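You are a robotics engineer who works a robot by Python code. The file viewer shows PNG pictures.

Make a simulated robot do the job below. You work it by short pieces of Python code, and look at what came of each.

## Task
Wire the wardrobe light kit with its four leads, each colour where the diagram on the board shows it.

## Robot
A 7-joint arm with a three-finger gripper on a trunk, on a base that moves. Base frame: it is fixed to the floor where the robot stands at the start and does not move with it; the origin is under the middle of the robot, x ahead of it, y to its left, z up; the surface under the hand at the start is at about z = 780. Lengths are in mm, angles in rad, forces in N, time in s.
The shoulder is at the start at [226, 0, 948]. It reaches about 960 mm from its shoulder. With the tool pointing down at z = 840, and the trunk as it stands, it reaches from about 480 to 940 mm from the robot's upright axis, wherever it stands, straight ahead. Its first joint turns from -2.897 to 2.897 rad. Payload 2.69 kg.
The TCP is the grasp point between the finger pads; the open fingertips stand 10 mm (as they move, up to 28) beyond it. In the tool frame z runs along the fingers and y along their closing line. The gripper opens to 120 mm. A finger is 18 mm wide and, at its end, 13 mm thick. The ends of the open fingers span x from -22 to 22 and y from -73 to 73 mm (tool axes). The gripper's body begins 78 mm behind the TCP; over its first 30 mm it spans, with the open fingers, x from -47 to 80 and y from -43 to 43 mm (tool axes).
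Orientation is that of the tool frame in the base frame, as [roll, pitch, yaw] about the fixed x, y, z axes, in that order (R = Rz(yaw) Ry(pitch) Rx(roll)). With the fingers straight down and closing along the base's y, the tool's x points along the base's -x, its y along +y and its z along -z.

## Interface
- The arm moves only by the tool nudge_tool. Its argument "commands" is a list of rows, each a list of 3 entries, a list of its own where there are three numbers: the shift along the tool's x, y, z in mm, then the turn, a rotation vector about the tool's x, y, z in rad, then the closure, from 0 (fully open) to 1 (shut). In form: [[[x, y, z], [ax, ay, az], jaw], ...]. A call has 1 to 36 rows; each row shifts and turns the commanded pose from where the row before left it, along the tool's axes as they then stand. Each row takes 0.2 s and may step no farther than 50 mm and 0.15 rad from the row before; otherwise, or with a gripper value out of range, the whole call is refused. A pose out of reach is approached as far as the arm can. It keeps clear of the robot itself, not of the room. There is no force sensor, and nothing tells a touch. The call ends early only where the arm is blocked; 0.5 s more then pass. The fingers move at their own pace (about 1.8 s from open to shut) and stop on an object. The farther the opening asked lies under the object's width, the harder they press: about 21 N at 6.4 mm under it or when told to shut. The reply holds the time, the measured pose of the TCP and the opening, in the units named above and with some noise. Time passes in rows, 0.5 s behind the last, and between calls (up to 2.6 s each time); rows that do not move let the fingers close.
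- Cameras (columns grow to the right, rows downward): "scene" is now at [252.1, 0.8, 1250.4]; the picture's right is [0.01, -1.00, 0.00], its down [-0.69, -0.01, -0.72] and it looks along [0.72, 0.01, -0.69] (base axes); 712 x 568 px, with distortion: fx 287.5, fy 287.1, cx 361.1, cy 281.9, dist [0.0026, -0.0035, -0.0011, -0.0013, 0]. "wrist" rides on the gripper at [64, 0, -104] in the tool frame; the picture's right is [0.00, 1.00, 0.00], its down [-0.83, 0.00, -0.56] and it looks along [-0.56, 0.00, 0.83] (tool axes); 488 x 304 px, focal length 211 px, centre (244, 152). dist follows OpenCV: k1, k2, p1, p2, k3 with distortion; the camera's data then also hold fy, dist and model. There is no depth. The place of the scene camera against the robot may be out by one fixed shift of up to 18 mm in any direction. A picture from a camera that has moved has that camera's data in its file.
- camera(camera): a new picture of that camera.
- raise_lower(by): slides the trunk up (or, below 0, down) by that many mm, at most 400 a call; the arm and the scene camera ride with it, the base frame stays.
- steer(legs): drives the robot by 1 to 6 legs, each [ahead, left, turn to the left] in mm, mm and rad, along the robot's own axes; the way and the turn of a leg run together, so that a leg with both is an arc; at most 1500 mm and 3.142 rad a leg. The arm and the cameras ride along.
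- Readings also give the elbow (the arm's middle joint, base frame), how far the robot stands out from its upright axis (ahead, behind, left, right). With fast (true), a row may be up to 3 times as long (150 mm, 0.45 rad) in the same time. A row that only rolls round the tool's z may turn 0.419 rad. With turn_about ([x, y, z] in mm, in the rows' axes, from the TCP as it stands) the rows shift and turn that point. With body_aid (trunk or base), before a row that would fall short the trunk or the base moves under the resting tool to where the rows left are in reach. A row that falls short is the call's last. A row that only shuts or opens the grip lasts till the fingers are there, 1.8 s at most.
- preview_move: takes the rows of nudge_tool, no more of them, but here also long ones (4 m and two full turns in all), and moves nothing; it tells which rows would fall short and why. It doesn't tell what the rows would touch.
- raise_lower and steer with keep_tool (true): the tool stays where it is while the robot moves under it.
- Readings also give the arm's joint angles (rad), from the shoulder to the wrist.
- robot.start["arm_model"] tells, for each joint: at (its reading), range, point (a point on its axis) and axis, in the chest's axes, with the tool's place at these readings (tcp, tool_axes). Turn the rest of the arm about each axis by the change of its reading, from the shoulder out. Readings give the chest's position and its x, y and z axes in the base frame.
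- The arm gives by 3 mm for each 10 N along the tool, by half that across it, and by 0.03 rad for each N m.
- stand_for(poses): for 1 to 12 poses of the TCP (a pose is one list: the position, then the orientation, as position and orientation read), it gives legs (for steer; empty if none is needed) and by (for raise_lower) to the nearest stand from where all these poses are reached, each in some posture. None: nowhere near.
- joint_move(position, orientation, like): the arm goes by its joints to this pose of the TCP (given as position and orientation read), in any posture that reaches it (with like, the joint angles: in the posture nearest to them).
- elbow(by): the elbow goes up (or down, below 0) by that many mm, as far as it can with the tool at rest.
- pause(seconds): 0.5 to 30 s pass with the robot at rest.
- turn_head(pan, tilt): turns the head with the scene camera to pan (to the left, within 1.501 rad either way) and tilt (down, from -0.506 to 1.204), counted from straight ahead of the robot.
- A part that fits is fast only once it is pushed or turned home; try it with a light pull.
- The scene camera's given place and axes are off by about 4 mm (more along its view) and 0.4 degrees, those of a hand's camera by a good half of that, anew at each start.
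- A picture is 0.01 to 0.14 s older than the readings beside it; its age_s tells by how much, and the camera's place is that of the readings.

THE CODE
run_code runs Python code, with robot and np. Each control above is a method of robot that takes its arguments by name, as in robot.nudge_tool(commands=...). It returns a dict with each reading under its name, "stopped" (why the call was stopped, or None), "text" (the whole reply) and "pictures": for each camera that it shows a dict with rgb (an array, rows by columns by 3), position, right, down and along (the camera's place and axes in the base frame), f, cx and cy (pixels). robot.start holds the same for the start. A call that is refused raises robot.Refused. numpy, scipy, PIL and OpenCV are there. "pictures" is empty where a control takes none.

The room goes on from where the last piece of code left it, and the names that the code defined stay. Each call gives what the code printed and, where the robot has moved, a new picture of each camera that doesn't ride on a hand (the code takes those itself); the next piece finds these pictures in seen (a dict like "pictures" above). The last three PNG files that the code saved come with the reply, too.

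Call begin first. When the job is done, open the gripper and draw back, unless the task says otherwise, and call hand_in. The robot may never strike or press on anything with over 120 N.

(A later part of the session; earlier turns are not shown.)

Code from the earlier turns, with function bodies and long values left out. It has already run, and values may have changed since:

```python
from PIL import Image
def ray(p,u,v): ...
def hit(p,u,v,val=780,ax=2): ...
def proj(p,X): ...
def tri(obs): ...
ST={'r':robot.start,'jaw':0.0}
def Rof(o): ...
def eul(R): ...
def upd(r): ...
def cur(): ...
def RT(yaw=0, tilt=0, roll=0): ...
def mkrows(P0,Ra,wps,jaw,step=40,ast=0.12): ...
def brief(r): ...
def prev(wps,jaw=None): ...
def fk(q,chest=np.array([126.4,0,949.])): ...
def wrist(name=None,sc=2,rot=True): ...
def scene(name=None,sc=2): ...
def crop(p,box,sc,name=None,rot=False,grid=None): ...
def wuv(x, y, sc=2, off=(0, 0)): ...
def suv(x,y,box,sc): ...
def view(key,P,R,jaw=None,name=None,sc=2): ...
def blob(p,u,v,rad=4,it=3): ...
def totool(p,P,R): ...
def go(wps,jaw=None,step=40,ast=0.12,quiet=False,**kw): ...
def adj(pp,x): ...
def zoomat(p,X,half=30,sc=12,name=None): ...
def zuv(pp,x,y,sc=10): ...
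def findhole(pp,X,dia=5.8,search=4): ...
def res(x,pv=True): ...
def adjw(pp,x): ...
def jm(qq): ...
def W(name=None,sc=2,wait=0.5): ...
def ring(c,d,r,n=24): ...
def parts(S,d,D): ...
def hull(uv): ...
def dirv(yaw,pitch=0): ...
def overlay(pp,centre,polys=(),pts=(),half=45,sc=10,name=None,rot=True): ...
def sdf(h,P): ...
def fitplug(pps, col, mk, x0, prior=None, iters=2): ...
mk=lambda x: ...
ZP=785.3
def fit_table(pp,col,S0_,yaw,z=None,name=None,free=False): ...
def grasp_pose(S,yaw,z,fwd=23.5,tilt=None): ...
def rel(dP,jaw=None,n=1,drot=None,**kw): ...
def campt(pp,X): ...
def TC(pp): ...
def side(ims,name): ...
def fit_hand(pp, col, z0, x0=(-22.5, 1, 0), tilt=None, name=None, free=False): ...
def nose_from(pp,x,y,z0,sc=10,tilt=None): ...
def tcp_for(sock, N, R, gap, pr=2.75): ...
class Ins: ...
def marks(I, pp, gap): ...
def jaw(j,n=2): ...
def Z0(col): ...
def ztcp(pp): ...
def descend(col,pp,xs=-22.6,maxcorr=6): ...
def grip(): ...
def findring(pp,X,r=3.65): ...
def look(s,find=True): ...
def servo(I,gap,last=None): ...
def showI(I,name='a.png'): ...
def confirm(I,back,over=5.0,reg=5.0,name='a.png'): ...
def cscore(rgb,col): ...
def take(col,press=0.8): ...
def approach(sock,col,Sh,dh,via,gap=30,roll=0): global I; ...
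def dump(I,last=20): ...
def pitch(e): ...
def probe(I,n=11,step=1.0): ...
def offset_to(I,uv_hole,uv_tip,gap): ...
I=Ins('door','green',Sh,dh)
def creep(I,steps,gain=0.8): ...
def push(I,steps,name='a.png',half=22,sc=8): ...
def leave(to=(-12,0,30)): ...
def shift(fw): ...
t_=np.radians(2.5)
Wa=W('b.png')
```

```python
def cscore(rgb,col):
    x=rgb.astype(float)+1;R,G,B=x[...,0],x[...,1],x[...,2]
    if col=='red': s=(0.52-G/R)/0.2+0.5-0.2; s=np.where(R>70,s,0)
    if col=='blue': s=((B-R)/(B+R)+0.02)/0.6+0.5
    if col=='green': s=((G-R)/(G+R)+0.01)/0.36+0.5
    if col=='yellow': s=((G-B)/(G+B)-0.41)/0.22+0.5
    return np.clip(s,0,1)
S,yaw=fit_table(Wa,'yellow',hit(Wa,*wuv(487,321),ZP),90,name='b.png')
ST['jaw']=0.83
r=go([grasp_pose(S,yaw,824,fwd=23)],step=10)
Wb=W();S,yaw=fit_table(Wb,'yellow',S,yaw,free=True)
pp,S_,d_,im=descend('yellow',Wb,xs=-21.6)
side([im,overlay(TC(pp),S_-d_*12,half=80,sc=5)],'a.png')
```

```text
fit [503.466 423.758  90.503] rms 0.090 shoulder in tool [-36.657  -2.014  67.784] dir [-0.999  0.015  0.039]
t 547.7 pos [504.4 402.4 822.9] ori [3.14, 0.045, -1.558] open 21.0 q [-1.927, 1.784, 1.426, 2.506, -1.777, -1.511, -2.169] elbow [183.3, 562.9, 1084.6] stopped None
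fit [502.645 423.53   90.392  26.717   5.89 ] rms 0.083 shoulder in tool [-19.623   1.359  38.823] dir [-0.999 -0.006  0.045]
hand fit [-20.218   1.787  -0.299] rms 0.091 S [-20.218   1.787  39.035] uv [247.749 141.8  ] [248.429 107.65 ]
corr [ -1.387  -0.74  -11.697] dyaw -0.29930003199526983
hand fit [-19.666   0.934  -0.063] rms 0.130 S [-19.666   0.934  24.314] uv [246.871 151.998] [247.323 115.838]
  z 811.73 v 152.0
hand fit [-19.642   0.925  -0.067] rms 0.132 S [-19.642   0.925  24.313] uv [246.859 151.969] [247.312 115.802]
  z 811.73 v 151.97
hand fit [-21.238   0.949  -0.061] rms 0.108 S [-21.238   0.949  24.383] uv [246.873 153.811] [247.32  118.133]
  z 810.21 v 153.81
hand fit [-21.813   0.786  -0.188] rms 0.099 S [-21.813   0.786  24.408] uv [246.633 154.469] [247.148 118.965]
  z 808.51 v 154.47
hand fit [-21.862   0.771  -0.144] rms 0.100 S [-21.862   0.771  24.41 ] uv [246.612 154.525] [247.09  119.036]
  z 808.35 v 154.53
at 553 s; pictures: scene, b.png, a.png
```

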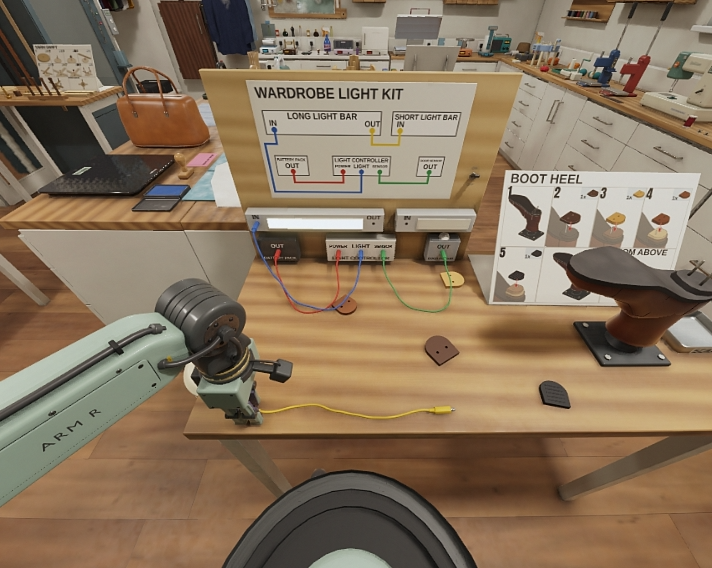

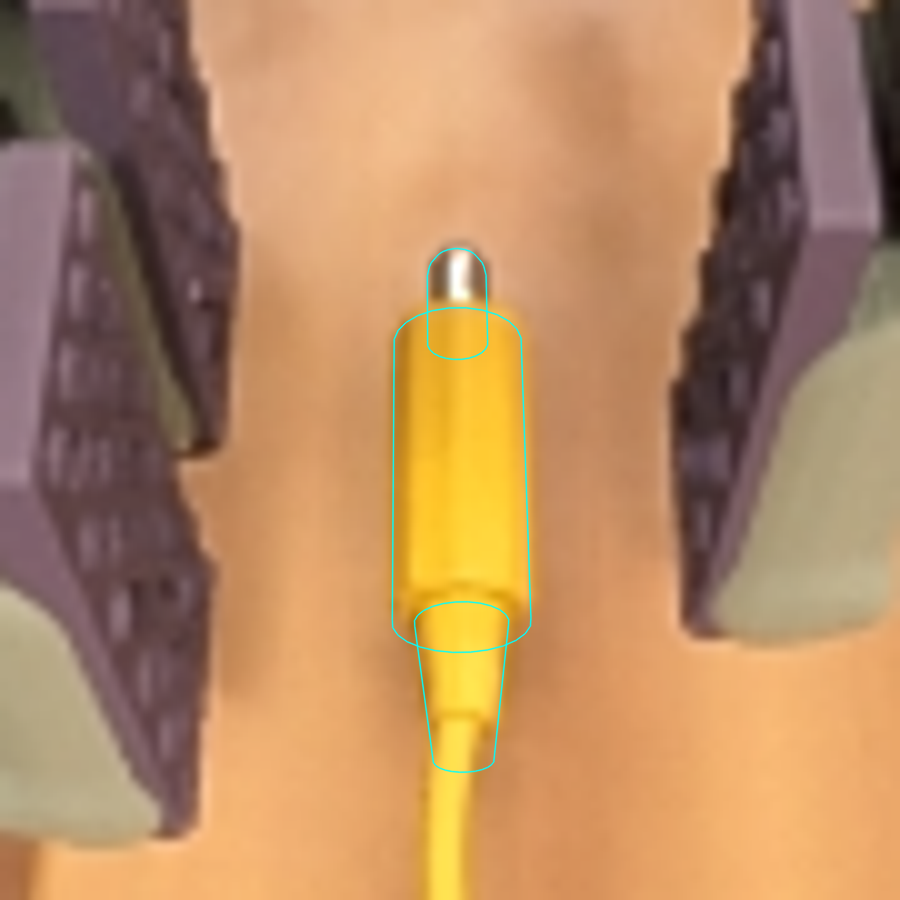

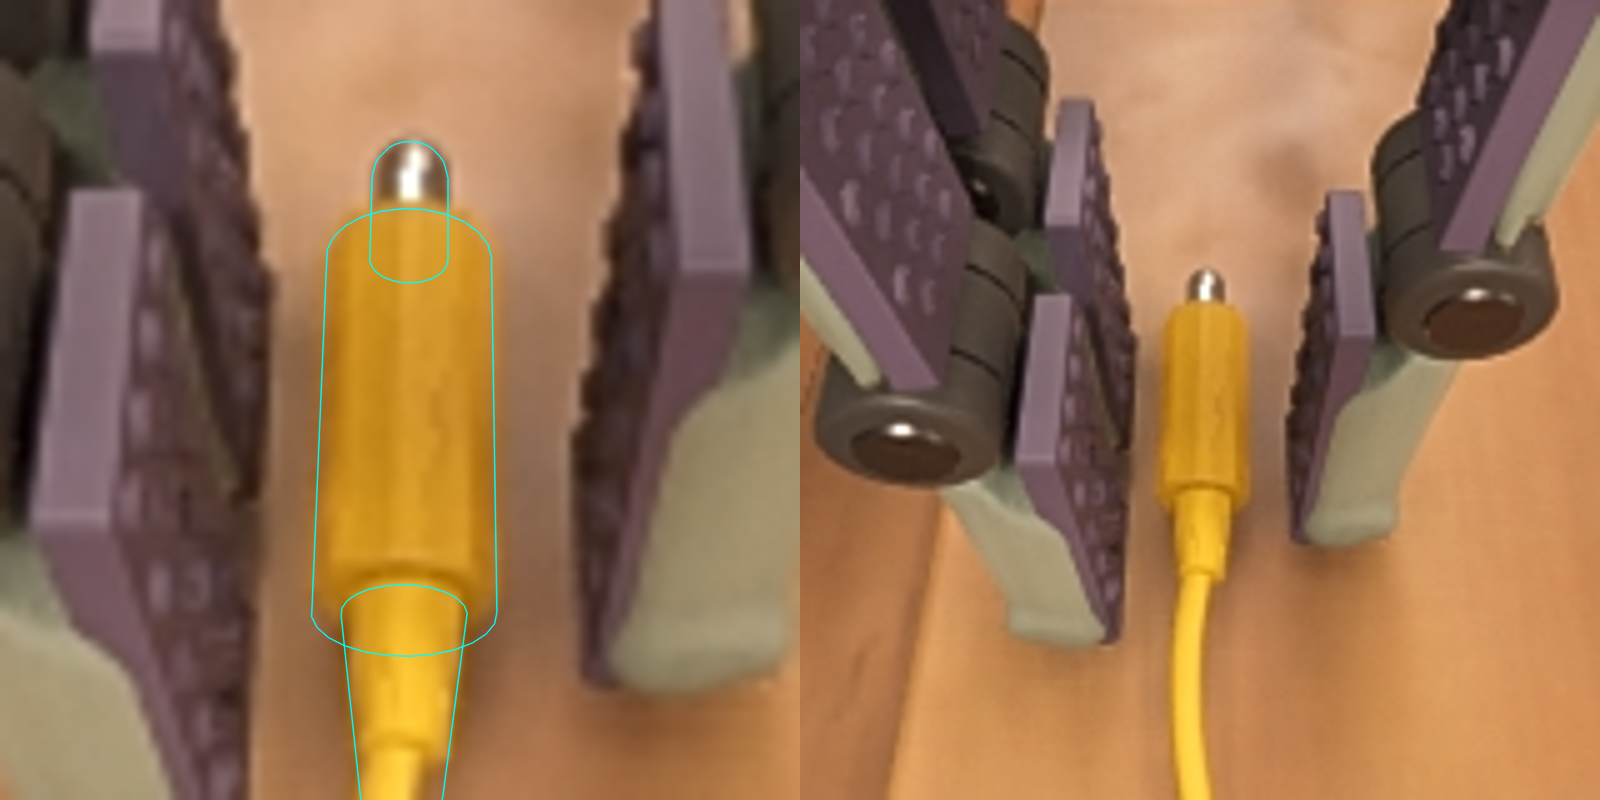

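```python
shift(1.0)
Sh,dh,Wf=take('yellow',press=0.6)
```

```text
opening 12.1
12.1 809.331093104114
12.1
hand fit [-20.882   0.095   0.216] rms 0.207 S [-20.882   0.095  24.367] uv [245.656 153.403] [245.737 117.616]
hand fit [-20.849  -0.156  -0.023] rms 0.199 S [-20.849  -0.156  24.366] uv [245.298 153.364] [245.52  117.567]
at 560 s; pictures: scene, a.png, b.png
```

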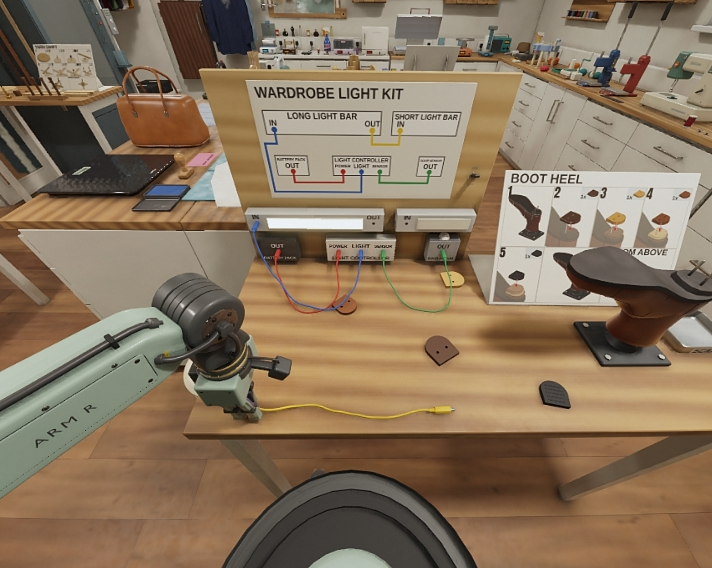

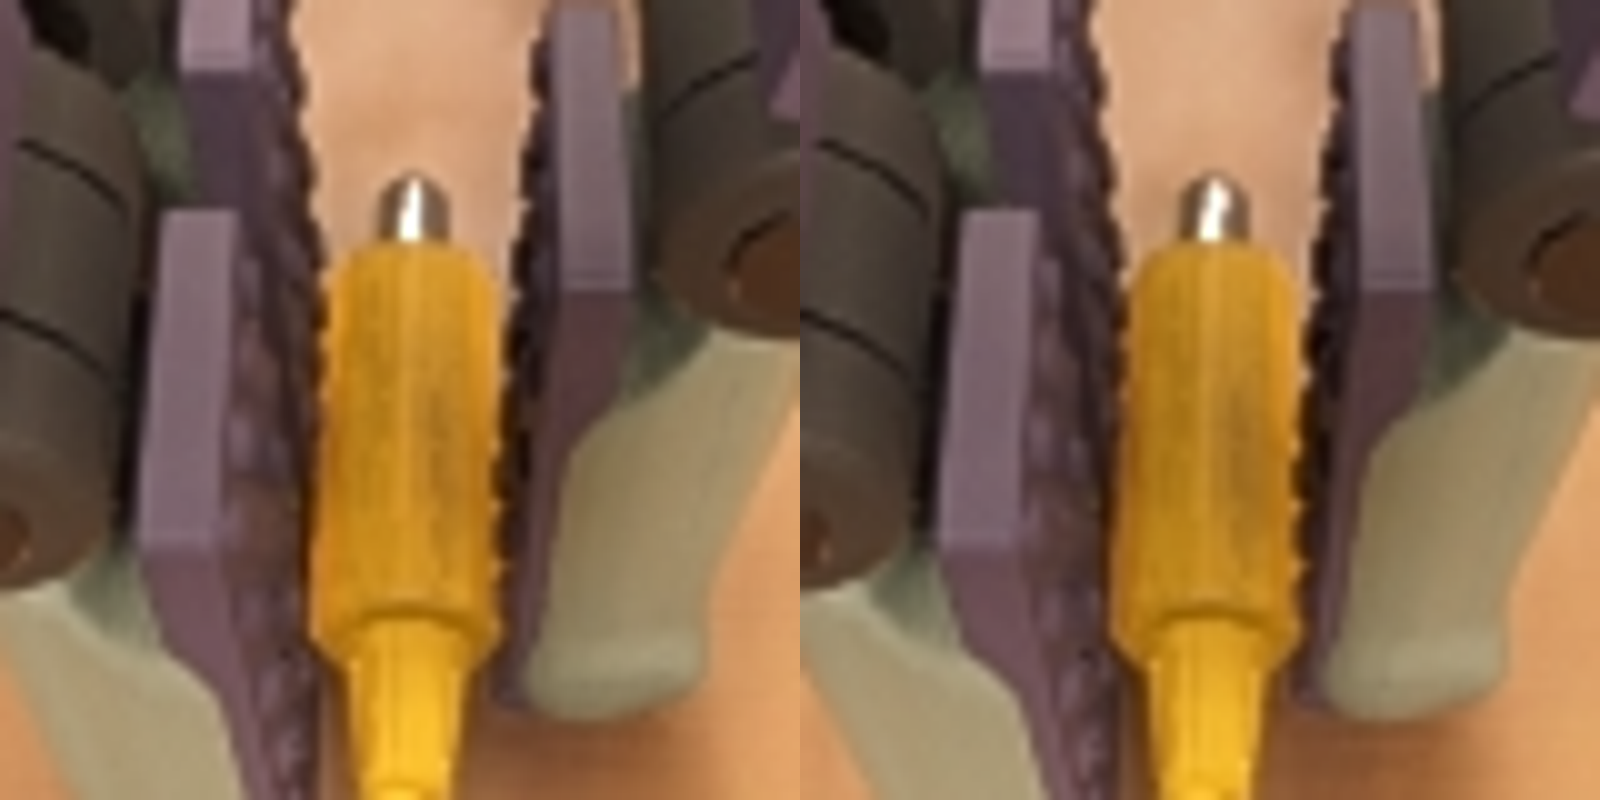

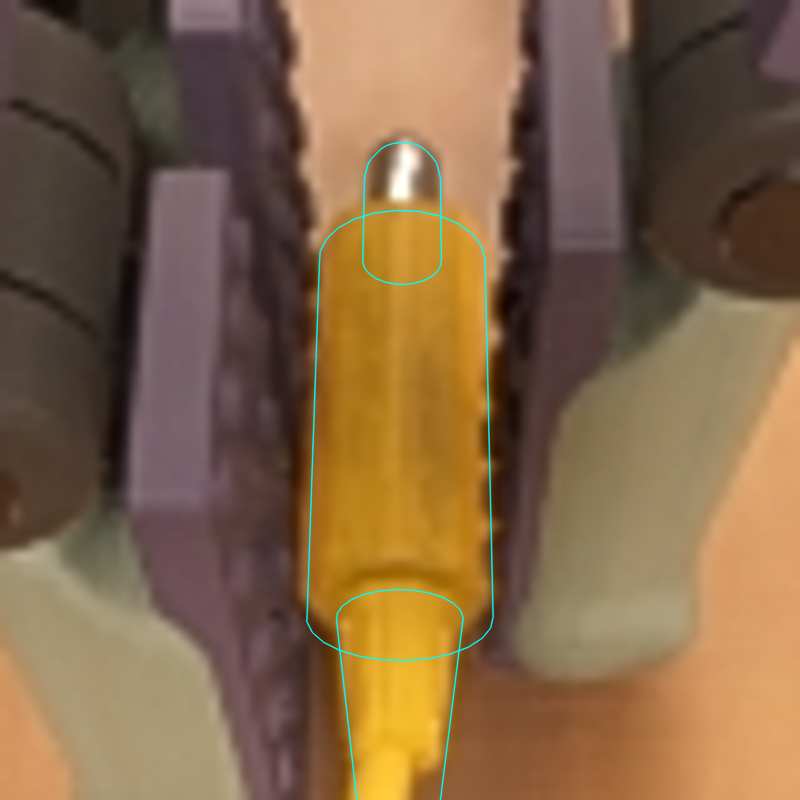

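```python
Sh=np.array([-21.8,-0.2,24.41]);dh=np.array([-np.cos(t_),-0.002,np.sin(t_)])
TILT=3.0
r=approach('Lout','yellow',Sh,dh,[([560,420,870],None),([690,410,930],RT(60,2.5)),([780,280,960],RT(15,2.5))],gap=25)
TILT=2.5
pp=I.look();print(ST['r']['opening']);I.est()
if r['ok']:
    servo(I,14);servo(I,8);servo(I,4.5);showI(I)
Image.fromarray(pp['rgb']).resize((976,608),Image.LANCZOS).rotate(180).save('b.png')
```

```text
t 568.5 pos [841.1 182.  938.3] ori [3.141, 0.059, -3.136] open 12.1 q [-0.702, 1.841, 1.414, 1.48, -1.787, -1.709, -0.822] elbow [562.0, 415.3, 1099.8] stopped None
12.1
nose [871.518 181.763 915.161] tipgap 23.342512892665468 dir [1.    0.003 0.015] P0 cam/tcp [841.253 181.492 937.49 ] [840.9 182.1 938.8]
hole on plane
 [[897.611 180.187 914.56 ]]
hole-nose (plane) [26.093 -1.576 -0.601]
--> move [ 9.343 -1.576 -0.601]
nose [880.577 180.631 914.35 ] tipgap 14.28315426973893 dir [1.    0.003 0.015] P0 cam/tcp [841.066 182.106 937.779] [840.529 182.388 938.1  ]
hole on plane
 [[897.611 180.63  914.077]
 [897.611 180.144 914.391]]
tri [903.782 180.421 908.158] 0.3 hole-nose [23.204 -0.211 -6.193]
hole-nose (plane) [17.033 -0.487  0.041]
--> move [ 6.283 -0.487  0.041]
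nose [886.46  180.147 914.431] tipgap 8.400353696726029 dir [1.    0.004 0.015] P0 cam/tcp [840.893 182.238 938.084] [839.911 182.246 937.887]
hole on plane
 [[897.611 180.636 913.73 ]
 [897.611 180.153 914.019]
 [897.611 180.579 914.83 ]]
tri [906.103 180.544 905.58 ] 0.4 hole-nose [19.643  0.398 -8.85 ]
hole-nose (plane) [11.15   0.432  0.399]
--> move [3.9   0.432 0.399]
nose [890.378 180.334 915.091] tipgap 4.482797489450945 dir [1.    0.004 0.015] P0 cam/tcp [840.938 182.069 938.416] [839.901 181.917 938.08 ]
hole on plane
 [[897.611 180.396 914.007]
 [897.611 179.911 914.297]
 [897.611 180.336 915.109]
 [897.611 181.065 913.778]]
tri [897.457 180.425 914.457] 0.8 hole-nose [ 7.079  0.091 -0.634]
hole-nose (plane) [ 7.233  0.731 -1.313]
at 573 s; pictures: scene, a.png, b.png
```

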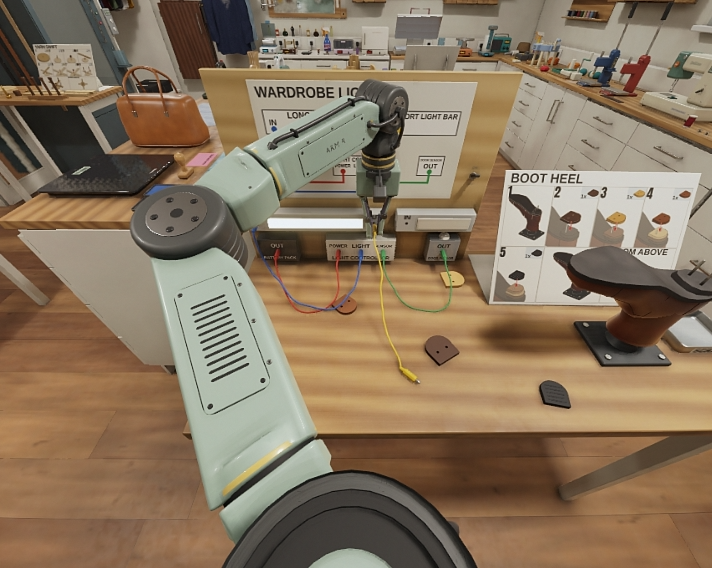

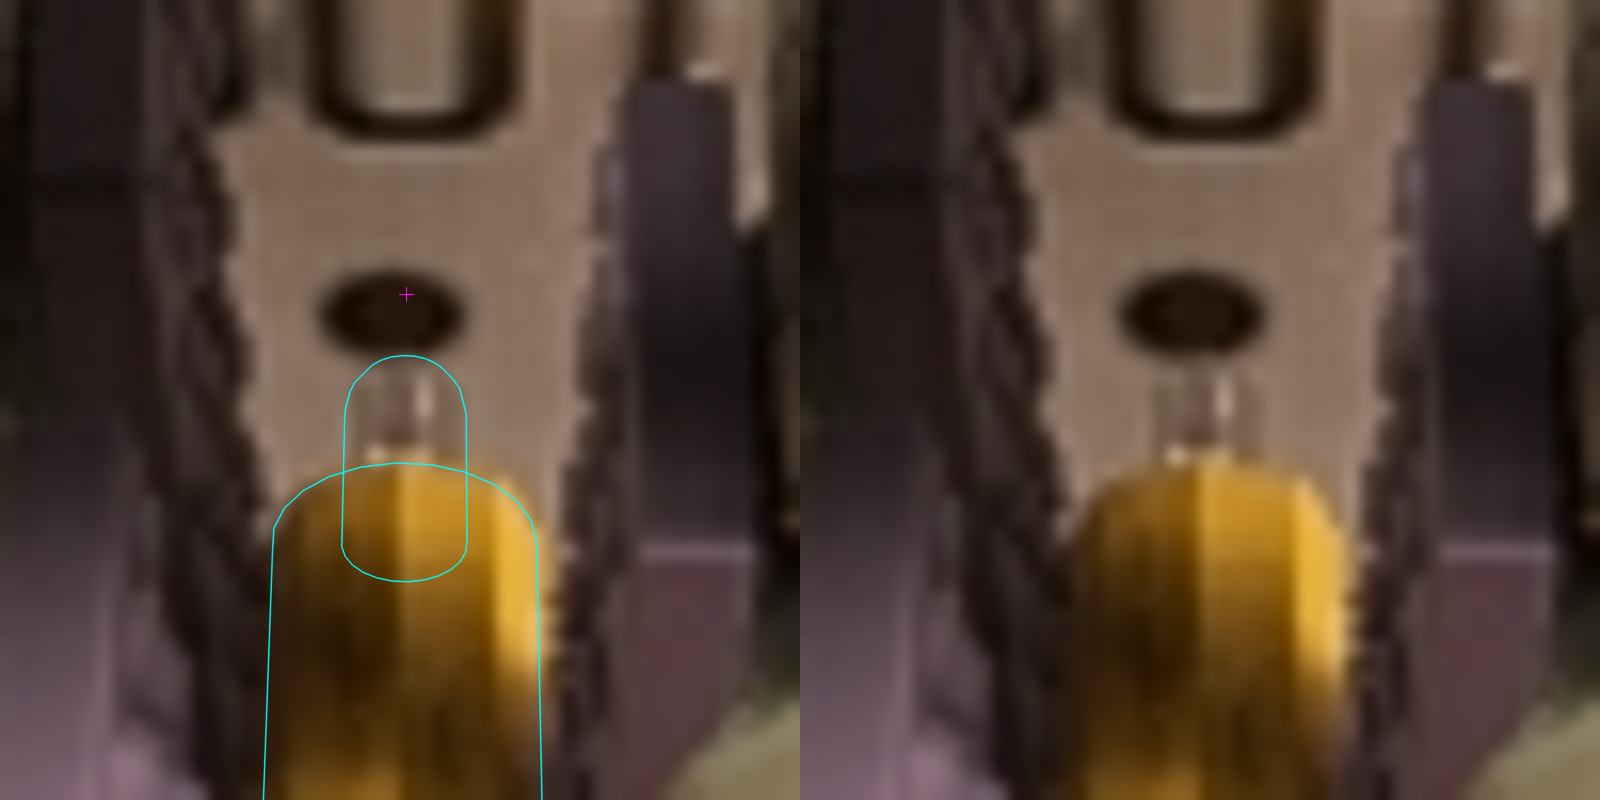

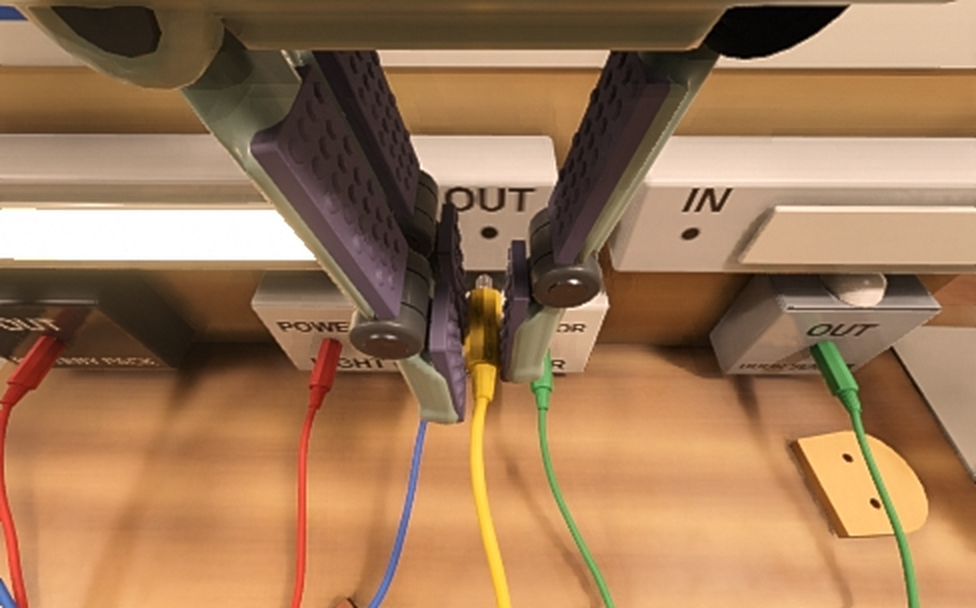

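```python
push(I,[[1,0.6,-1.0],[1.5,0,-0.1],1.5,1.5,2,2],sc=7)
```

```text
[20.526 -1.031 -1.16 ] tcp [861.8 179.4 936.5] cam [862.118 181.103 936.364] pitch 0.0590 0.0583 uv None
[22.026 -1.031 -1.26 ] tcp [862.  181.5 936.5] cam [862.013 180.899 937.162] pitch 0.0590 0.0576 uv None
[23.526 -1.031 -1.26 ] tcp [862.8 181.6 935.8] cam [863.418 181.096 936.264] pitch 0.0590 0.0586 uv None
[25.026 -1.031 -1.26 ] tcp [864.6 181.5 937.1] cam [865.417 181.204 936.763] pitch 0.0590 0.0582 uv None
[27.026 -1.031 -1.26 ] tcp [866.4 180.1 936.8] cam [867.589 182.671 936.657] pitch 0.0550 0.0538 uv None
[29.026 -1.031 -1.26 ] tcp [867.  181.  936.7] cam [868.184 181.271 937.854] pitch 0.0520 0.0525 uv None
at 581 s; pictures: scene, a.png
```

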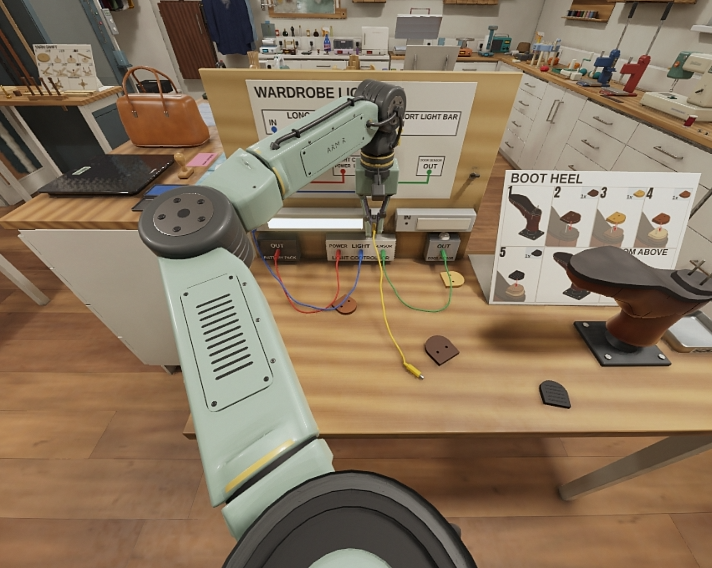

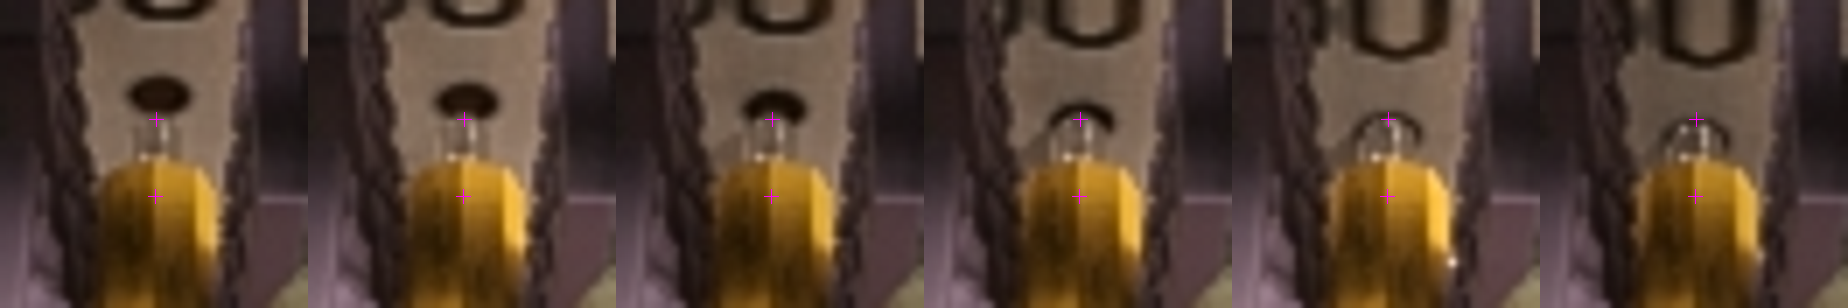

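```python
push(I,[[2,-0.3,0],2,2,1.5,1.5,1.5,1.0],sc=6)
```

```text
[31.026 -1.331 -1.26 ] tcp [869.2 179.8 936.5] cam [871.465 180.991 937.841] pitch 0.0480 0.0485 uv None
[33.026 -1.331 -1.26 ] tcp [869.5 179.8 937.4] cam [871.857 180.891 938.838] pitch 0.0460 0.0467 uv None
[35.026 -1.331 -1.26 ] tcp [871.4 179.5 936.7] cam [873.661 181.095 939.539] pitch 0.0480 0.0471 uv None
[36.526 -1.331 -1.26 ] tcp [873.3 179.8 937.1] cam [874.957 180.107 938.234] pitch 0.0450 0.0459 uv None
[38.026 -1.331 -1.26 ] tcp [873.4 179.8 937.1] cam [874.834 180.698 938.426] pitch 0.0420 0.0415 uv None
[39.526 -1.331 -1.26 ] tcp [873.5 179.9 937.2] cam [876.523 180.494 940.023] pitch 0.0370 0.0391 uv None
[40.526 -1.331 -1.26 ] tcp [873.6 179.9 937.3] cam [876.904 181.793 939.314] pitch 0.0370 0.0348 uv None
at 589 s; pictures: scene, a.png
```

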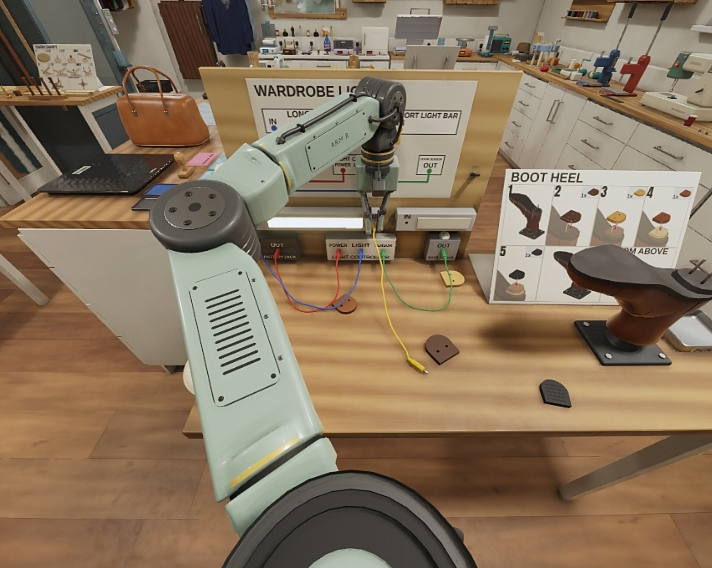

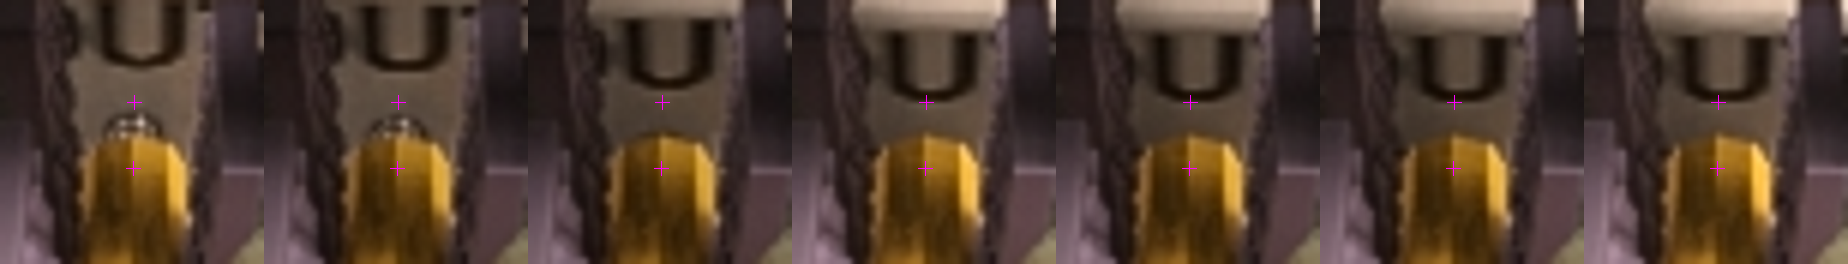

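```python
def confirm(I,back,over=5.0,reg=5.0,name='a.png'):
    I.move(np.array([-back,0,0]),n=3)
    jaw(0.85);p0=W()
    I.move(np.array([-reg,0,0]),n=2);p1=W()
    jaw(1.0,3);p2=W();print('opening',ST['r']['opening'])
    I.move(np.array([over,0,0]),n=4);p3=W()
    I.move(np.array([-over,0,0]),n=3);p4=W()
    I.move(np.array([-1.0,0,0]),n=2);p5=W()
    I.move(np.array([3.0,0,0]),n=2);I.move(np.array([-2.0,0,0]),n=2)
    L=(p0,p1,p2,p3,p4,p5)
    for pp in L: print(pp['tcp'][0],pp['tcp'][1][:,2])
    side([overlay(TC(pp),I.Sh+I.dh*2,pts=[I.Sh+I.dh*I.D['pin'],I.Sh],half=26,sc=6) for pp in L],name)
    return L
L=confirm(I,6.3,over=6.0)
leave()
r=go([([780,180,990],RT(-20,2.5)),([640,150,950],RT(-120,2.5)),([605,115,860],RT(-135,2.5))],jaw=0.6)
Wa=W('b.png')
```

```text
opening 11.9
[873.  179.8 936.9] [ 0.054  0.001 -0.999]
[869.6 181.  935.5] [ 0.054  0.001 -0.999]
[868.1 180.6 936.3] [ 0.05   0.003 -0.999]
[869.9 180.6 937. ] [ 0.038  0.002 -0.999]
[869.5 180.7 936.5] [ 0.056 -0.001 -0.998]
[869.  180.5 936.6] [ 0.061  0.002 -0.998]
t 606.5 pos [606.5 115.1 861. ] ori [-3.139, 0.045, 0.778] open 47.6 q [-0.878, 1.719, 1.347, 2.278, -1.869, -1.616, 0.932] elbow [528.6, 473.0, 1065.0] stopped None
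at 607 s; pictures: scene, a.png, b.png
```

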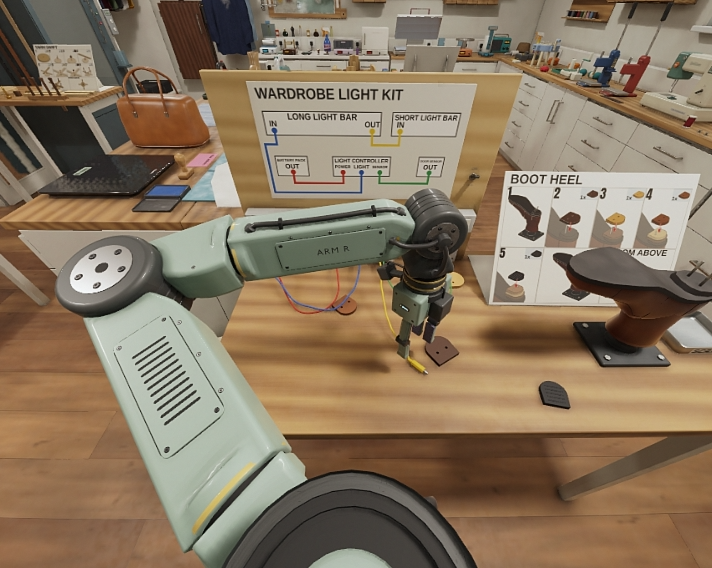

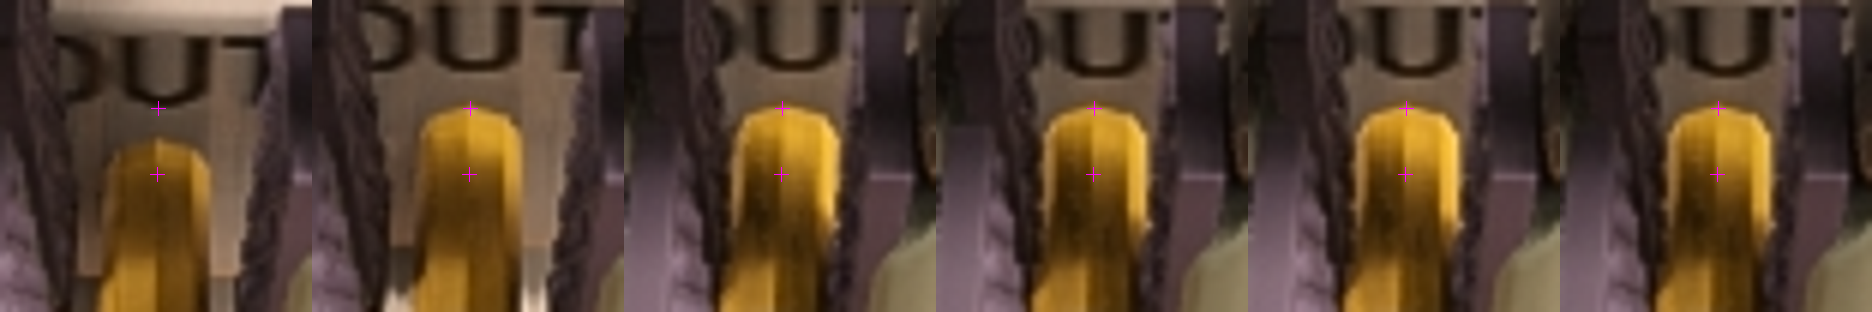

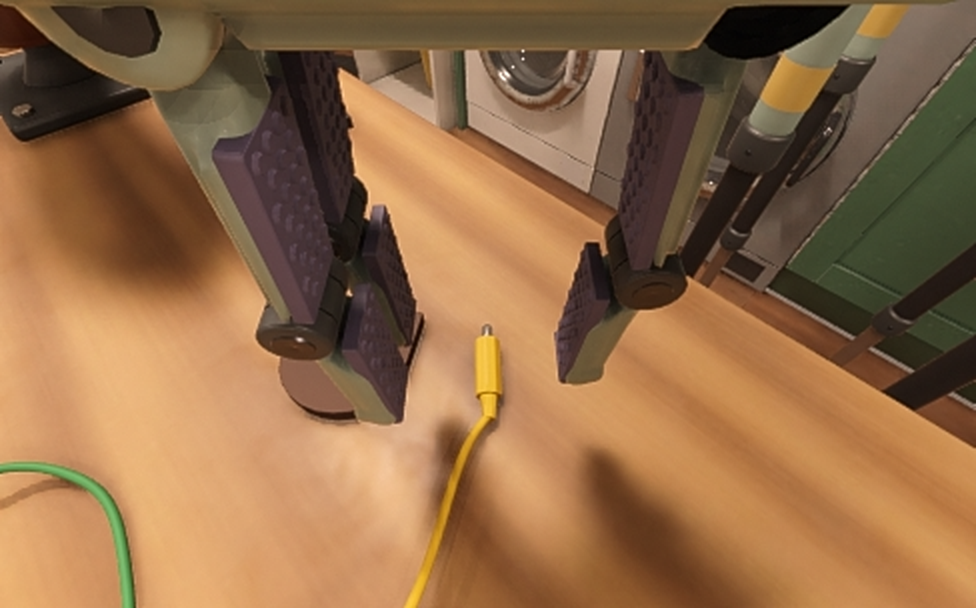

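```python
S,yaw=fit_table(Wa,'yellow',hit(Wa,*wuv(488,339),ZP),-134,name='b.png')
Pg,Rg=grasp_pose(S,yaw,809,fwd=23)
for a in [(424,315),(410,365),(385,405)]: print('heel edge in tool',Rg.T@(hit(Wa,*wuv(*a),784)-Pg))
ST['jaw']=0.845
r=go([grasp_pose(S,yaw,826,fwd=23)],step=10)
Wb=W();S,yaw=fit_table(Wb,'yellow',S,yaw,free=True)
pp,S_,d_,im=descend('yellow',Wb,xs=-21.0)
side([im,overlay(TC(pp),S_-d_*16,half=80,sc=5)],'a.png')
```

```text
fit [ 580.937   89.228 -133.68 ] rms 0.160 shoulder in tool [-32.477   0.176  79.113] dir [-0.999  0.026  0.047]
heel edge in tool [-39.604  31.236  26.753]
heel edge in tool [-11.801  35.9    25.539]
heel edge in tool [ 7.326 45.1   24.704]
t 608.2 pos [593.5 106.1 823.6] ori [3.139, 0.041, 0.807] open 18.5 q [-0.862, 1.698, 1.433, 2.33, -1.791, -1.553, 0.857] elbow [534.2, 468.6, 1047.6] stopped None
fit [ 579.393   89.578 -137.131   29.537    6.252] rms 0.219 shoulder in tool [-20.25    1.237  39.531] dir [-0.997 -0.056  0.044]
hand fit [-21.138  -0.758  -3.135] rms 0.255 S [-21.138  -0.758  39.689] uv [244.374 142.397] [246.673 108.62 ]
corr [ -1.38    0.202 -12.31 ] dyaw -3.13805926256017
hand fit [-18.539   0.972  -2.511] rms 0.201 S [-18.539   0.972  24.265] uv [246.94  150.683] [249.325 114.212]
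  z 812.39 v 150.68
hand fit [-19.123   0.233  -2.752] rms 0.228 S [-19.123   0.233  24.29 ] uv [245.869 151.365] [248.302 115.085]
  z 809.94 v 151.37
hand fit [-20.535   0.971  -2.454] rms 0.241 S [-20.535   0.971  24.352] uv [246.914 153.003] [249.23  117.148]
  z 809.19 v 153.0
hand fit [-21.137   0.867  -2.703] rms 0.235 S [-21.137   0.867  24.378] uv [246.757 153.696] [249.24  118.032]
  z 808.73 v 153.7
hand fit [-21.273   0.794  -2.711] rms 0.249 S [-21.273   0.794  24.384] uv [246.651 153.851] [249.126 118.228]
  z 808.16 v 153.85
at 614 s; pictures: scene, b.png, a.png
```

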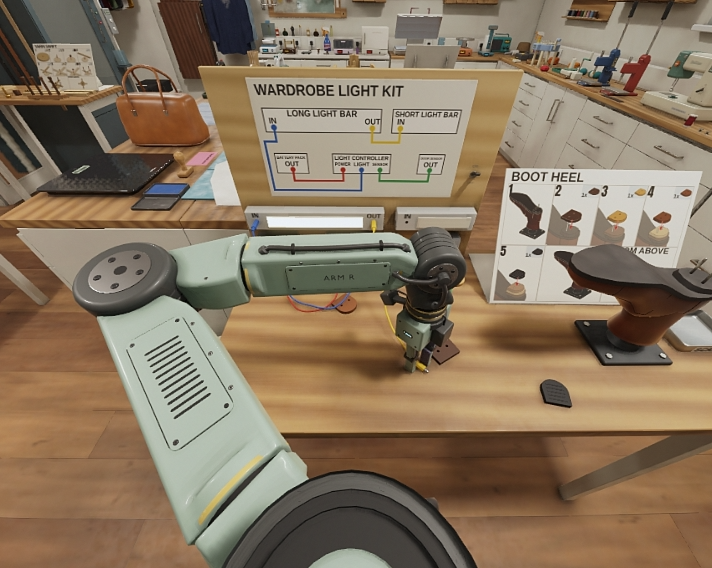

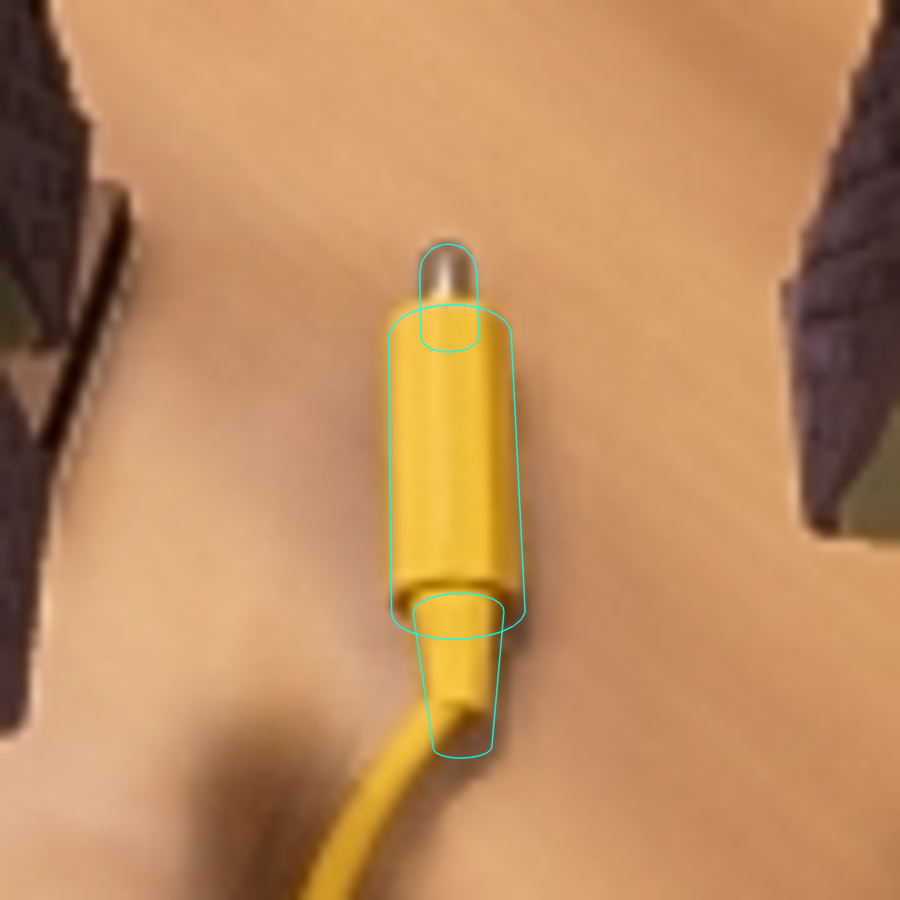

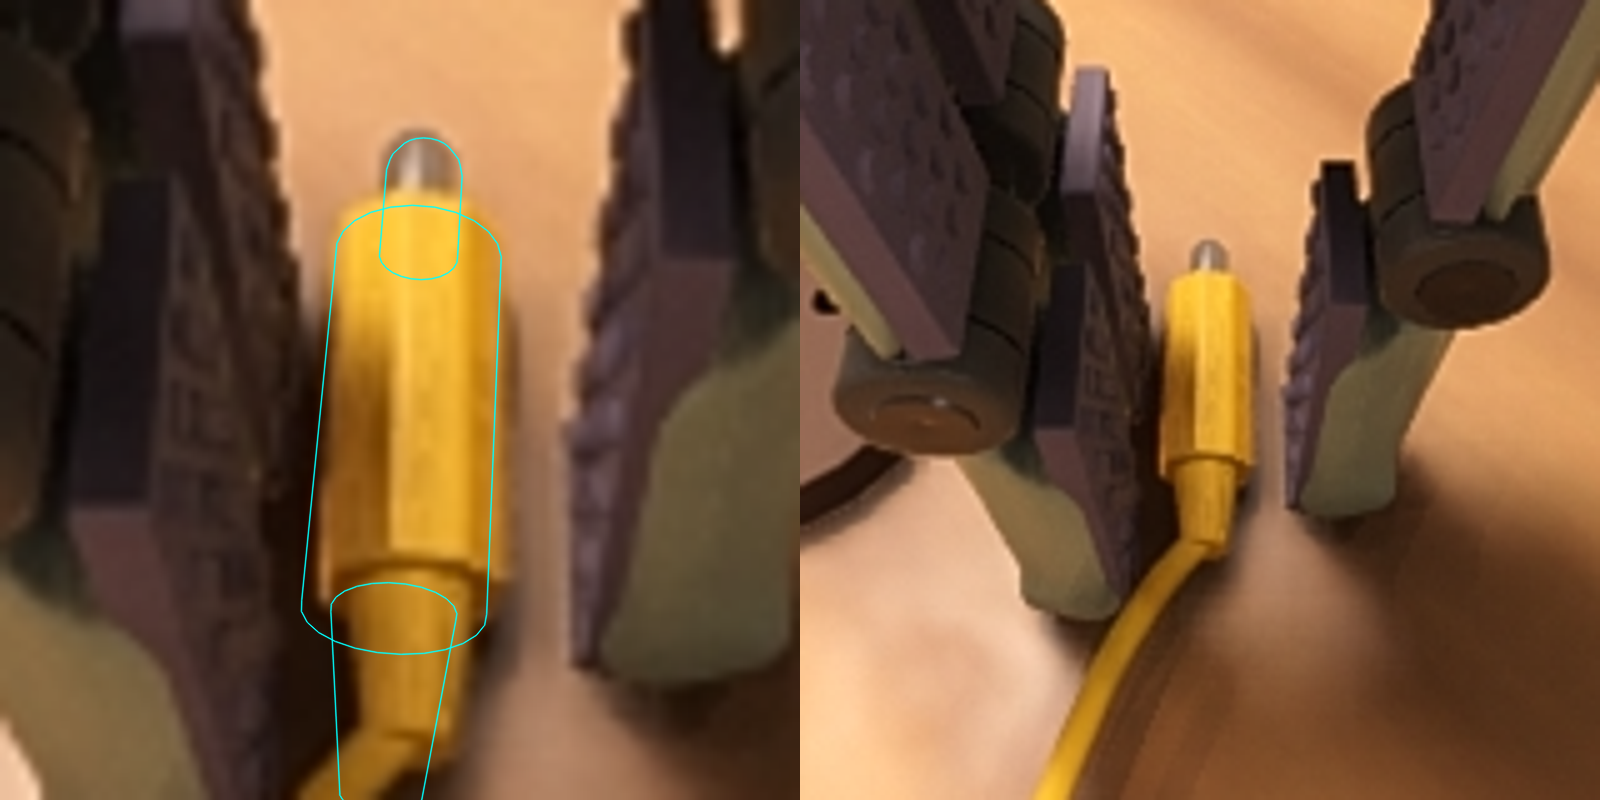

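```python
Sh,dh,Wf=take('yellow',press=0.6)
```

```text
opening 11.7
11.7 808.1445442154977
11.7
hand fit [-22.24   -0.037  -1.925] rms 0.245 S [-22.24   -0.037  24.426] uv [245.457 154.956] [247.167 119.602]
hand fit [-22.285  -0.073  -1.969] rms 0.238 S [-22.285  -0.073  24.428] uv [245.406 155.007] [247.143 119.667]
at 619 s; pictures: scene, a.png, b.png
```

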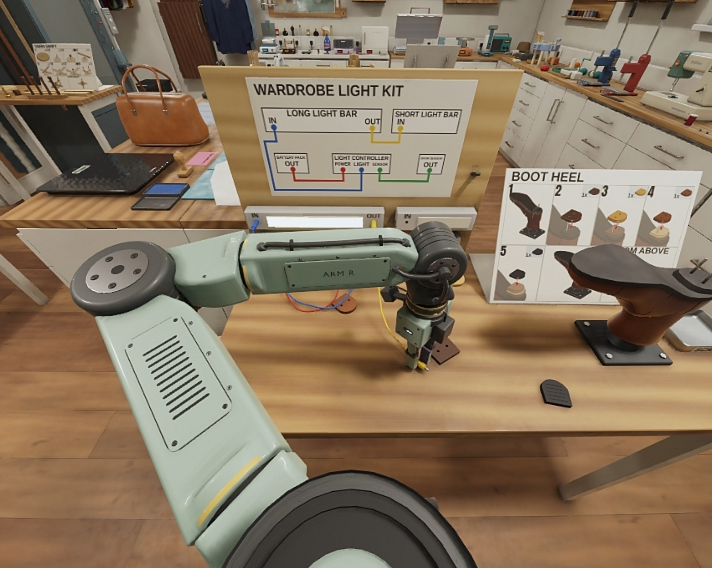

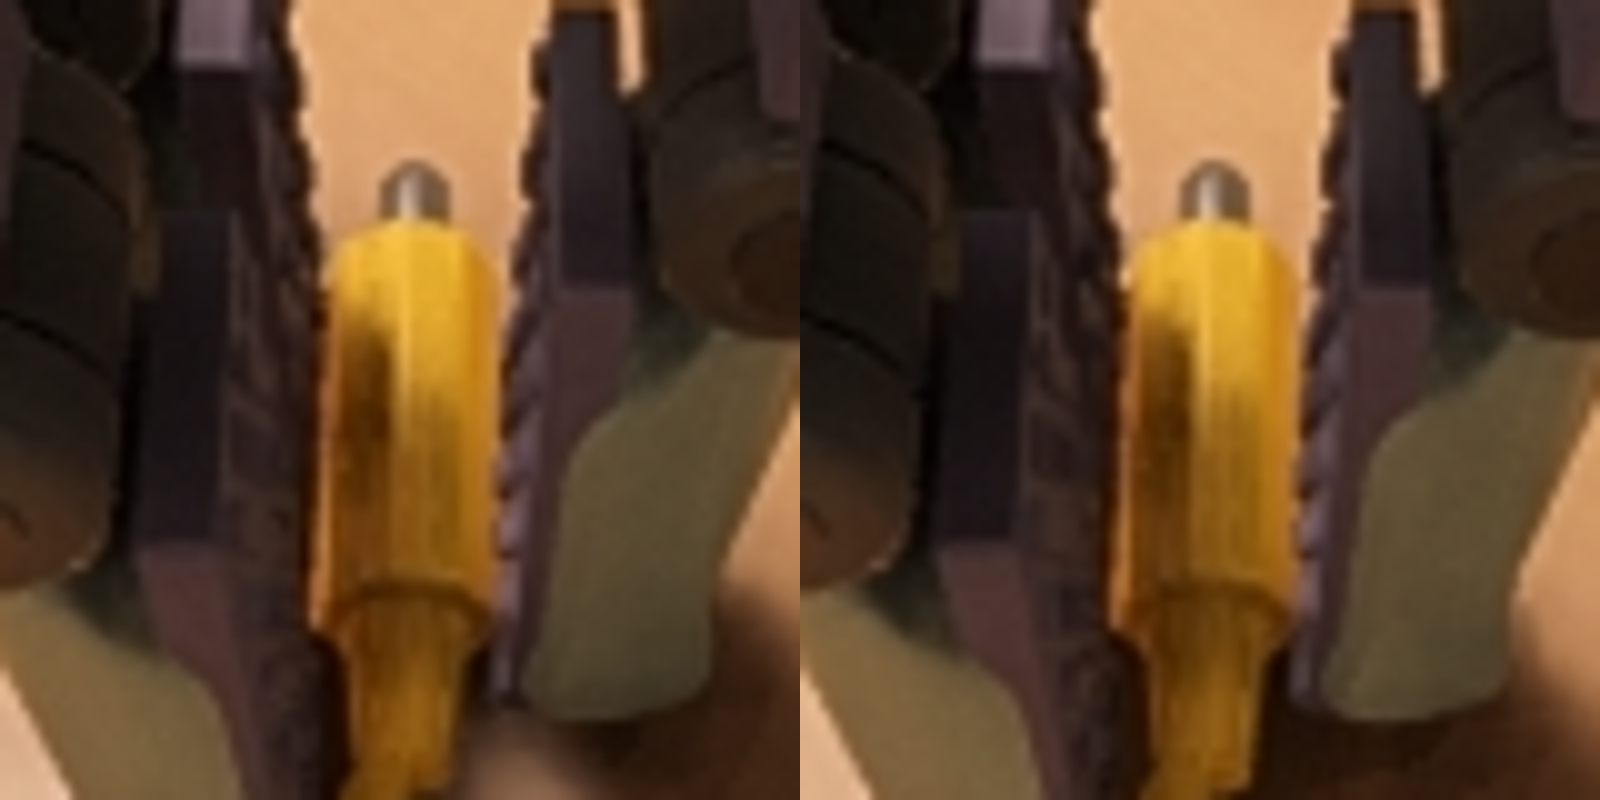

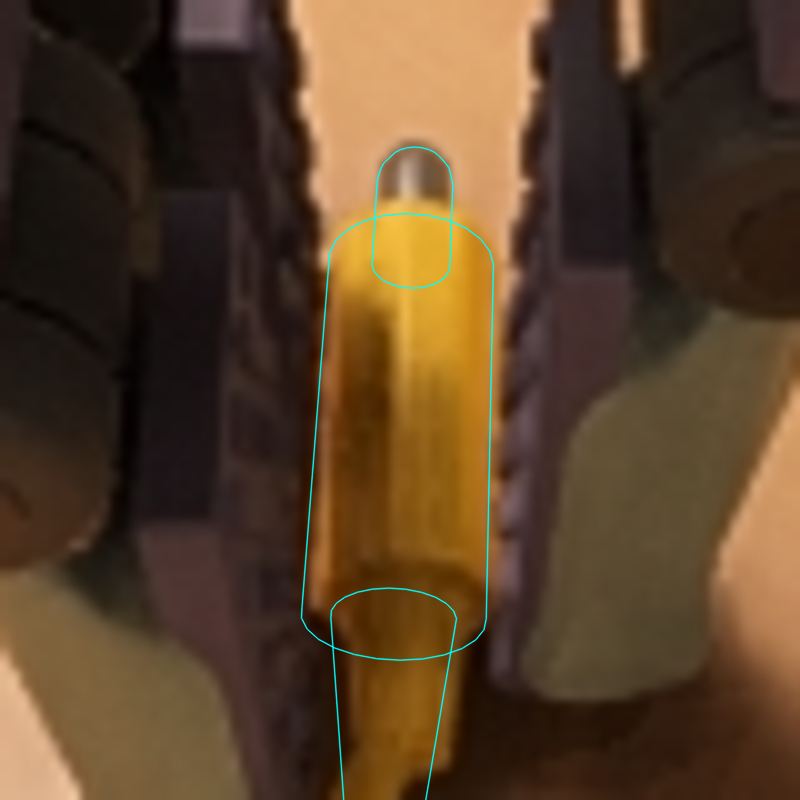

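```python
Sh=np.array([-23.0,-0.25,24.46]);dh=np.array([-np.cos(t_),-0.004,np.sin(t_)])
TILT=3.3
r=approach('Sin','yellow',Sh,dh,[([640,112,865],RT(-125,2.5)),([715,100,925],RT(-75,2.5)),([790,98,955],RT(-10,2.5))],gap=25)
TILT=2.5
pp=I.look();print(ST['r']['opening']);I.est()
if r['ok'] and ST['r']['opening']>8:
    servo(I,14);servo(I,8);servo(I,4.5);showI(I)
Image.fromarray(pp['rgb']).resize((976,608),Image.LANCZOS).rotate(180).save('b.png')
```

```text
t 628.1 pos [837.3 104.1 939.1] ori [-3.141, 0.063, -3.132] open 11.7 q [-0.552, 1.895, 1.471, 1.447, -1.833, -1.667, -0.939] elbow [586.1, 369.1, 1116.5] stopped None
11.7
nose [869.548 103.639 917.181] tipgap 24.93380507434074 dir [1.    0.006 0.02 ] P0 cam/tcp [838.472 103.412 940.457] [837.1 103.8 939.5]
hole on plane
 [[897.232 100.638 914.785]]
hole-nose (plane) [27.684 -3.001 -2.396]
--> move [10.934 -3.001 -2.396]
nose [879.981  99.783 915.126] tipgap 14.501107877133109 dir [1.    0.006 0.02 ] P0 cam/tcp [837.508 102.603 940.371] [837.083 102.901 940.298]
hole on plane
 [[897.232  99.781 914.644]
 [897.232 100.419 914.149]]
tri [886.634 100.026 924.684] 0.2 hole-nose [6.653 0.243 9.558]
hole-nose (plane) [17.251  0.636 -0.977]
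--> move [ 6.501  0.636 -0.977]
nose [886.432 100.097 913.807] tipgap 8.04993713011936 dir [1.    0.006 0.019] P0 cam/tcp [837.565 102.601 939.853] [836.944 102.256 940.156]
hole on plane
 [[897.232  99.457 914.244]
 [897.232 100.097 913.75 ]
 [897.232  99.925 915.098]]
tri [899.186  99.846 912.414] 0.6 hole-nose [12.753 -0.251 -1.394]
hole-nose (plane) [10.8   -0.171  1.291]
--> move [ 3.55  -0.171  1.291]
nose [889.835 100.028 915.07 ] tipgap 4.646778897166541 dir [1.    0.006 0.019] P0 cam/tcp [837.635 102.629 939.949] [836.587 102.426 940.013]
hole on plane
 [[897.232  99.56  914.073]
 [897.232 100.204 913.572]
 [897.232 100.031 914.915]
 [897.232  99.712 915.169]]
tri [903.134  99.945 908.409] 0.7 hole-nose [13.299 -0.084 -6.661]
hole-nose (plane) [ 7.397 -0.316  0.099]
at 633 s; pictures: scene, a.png, b.png
```

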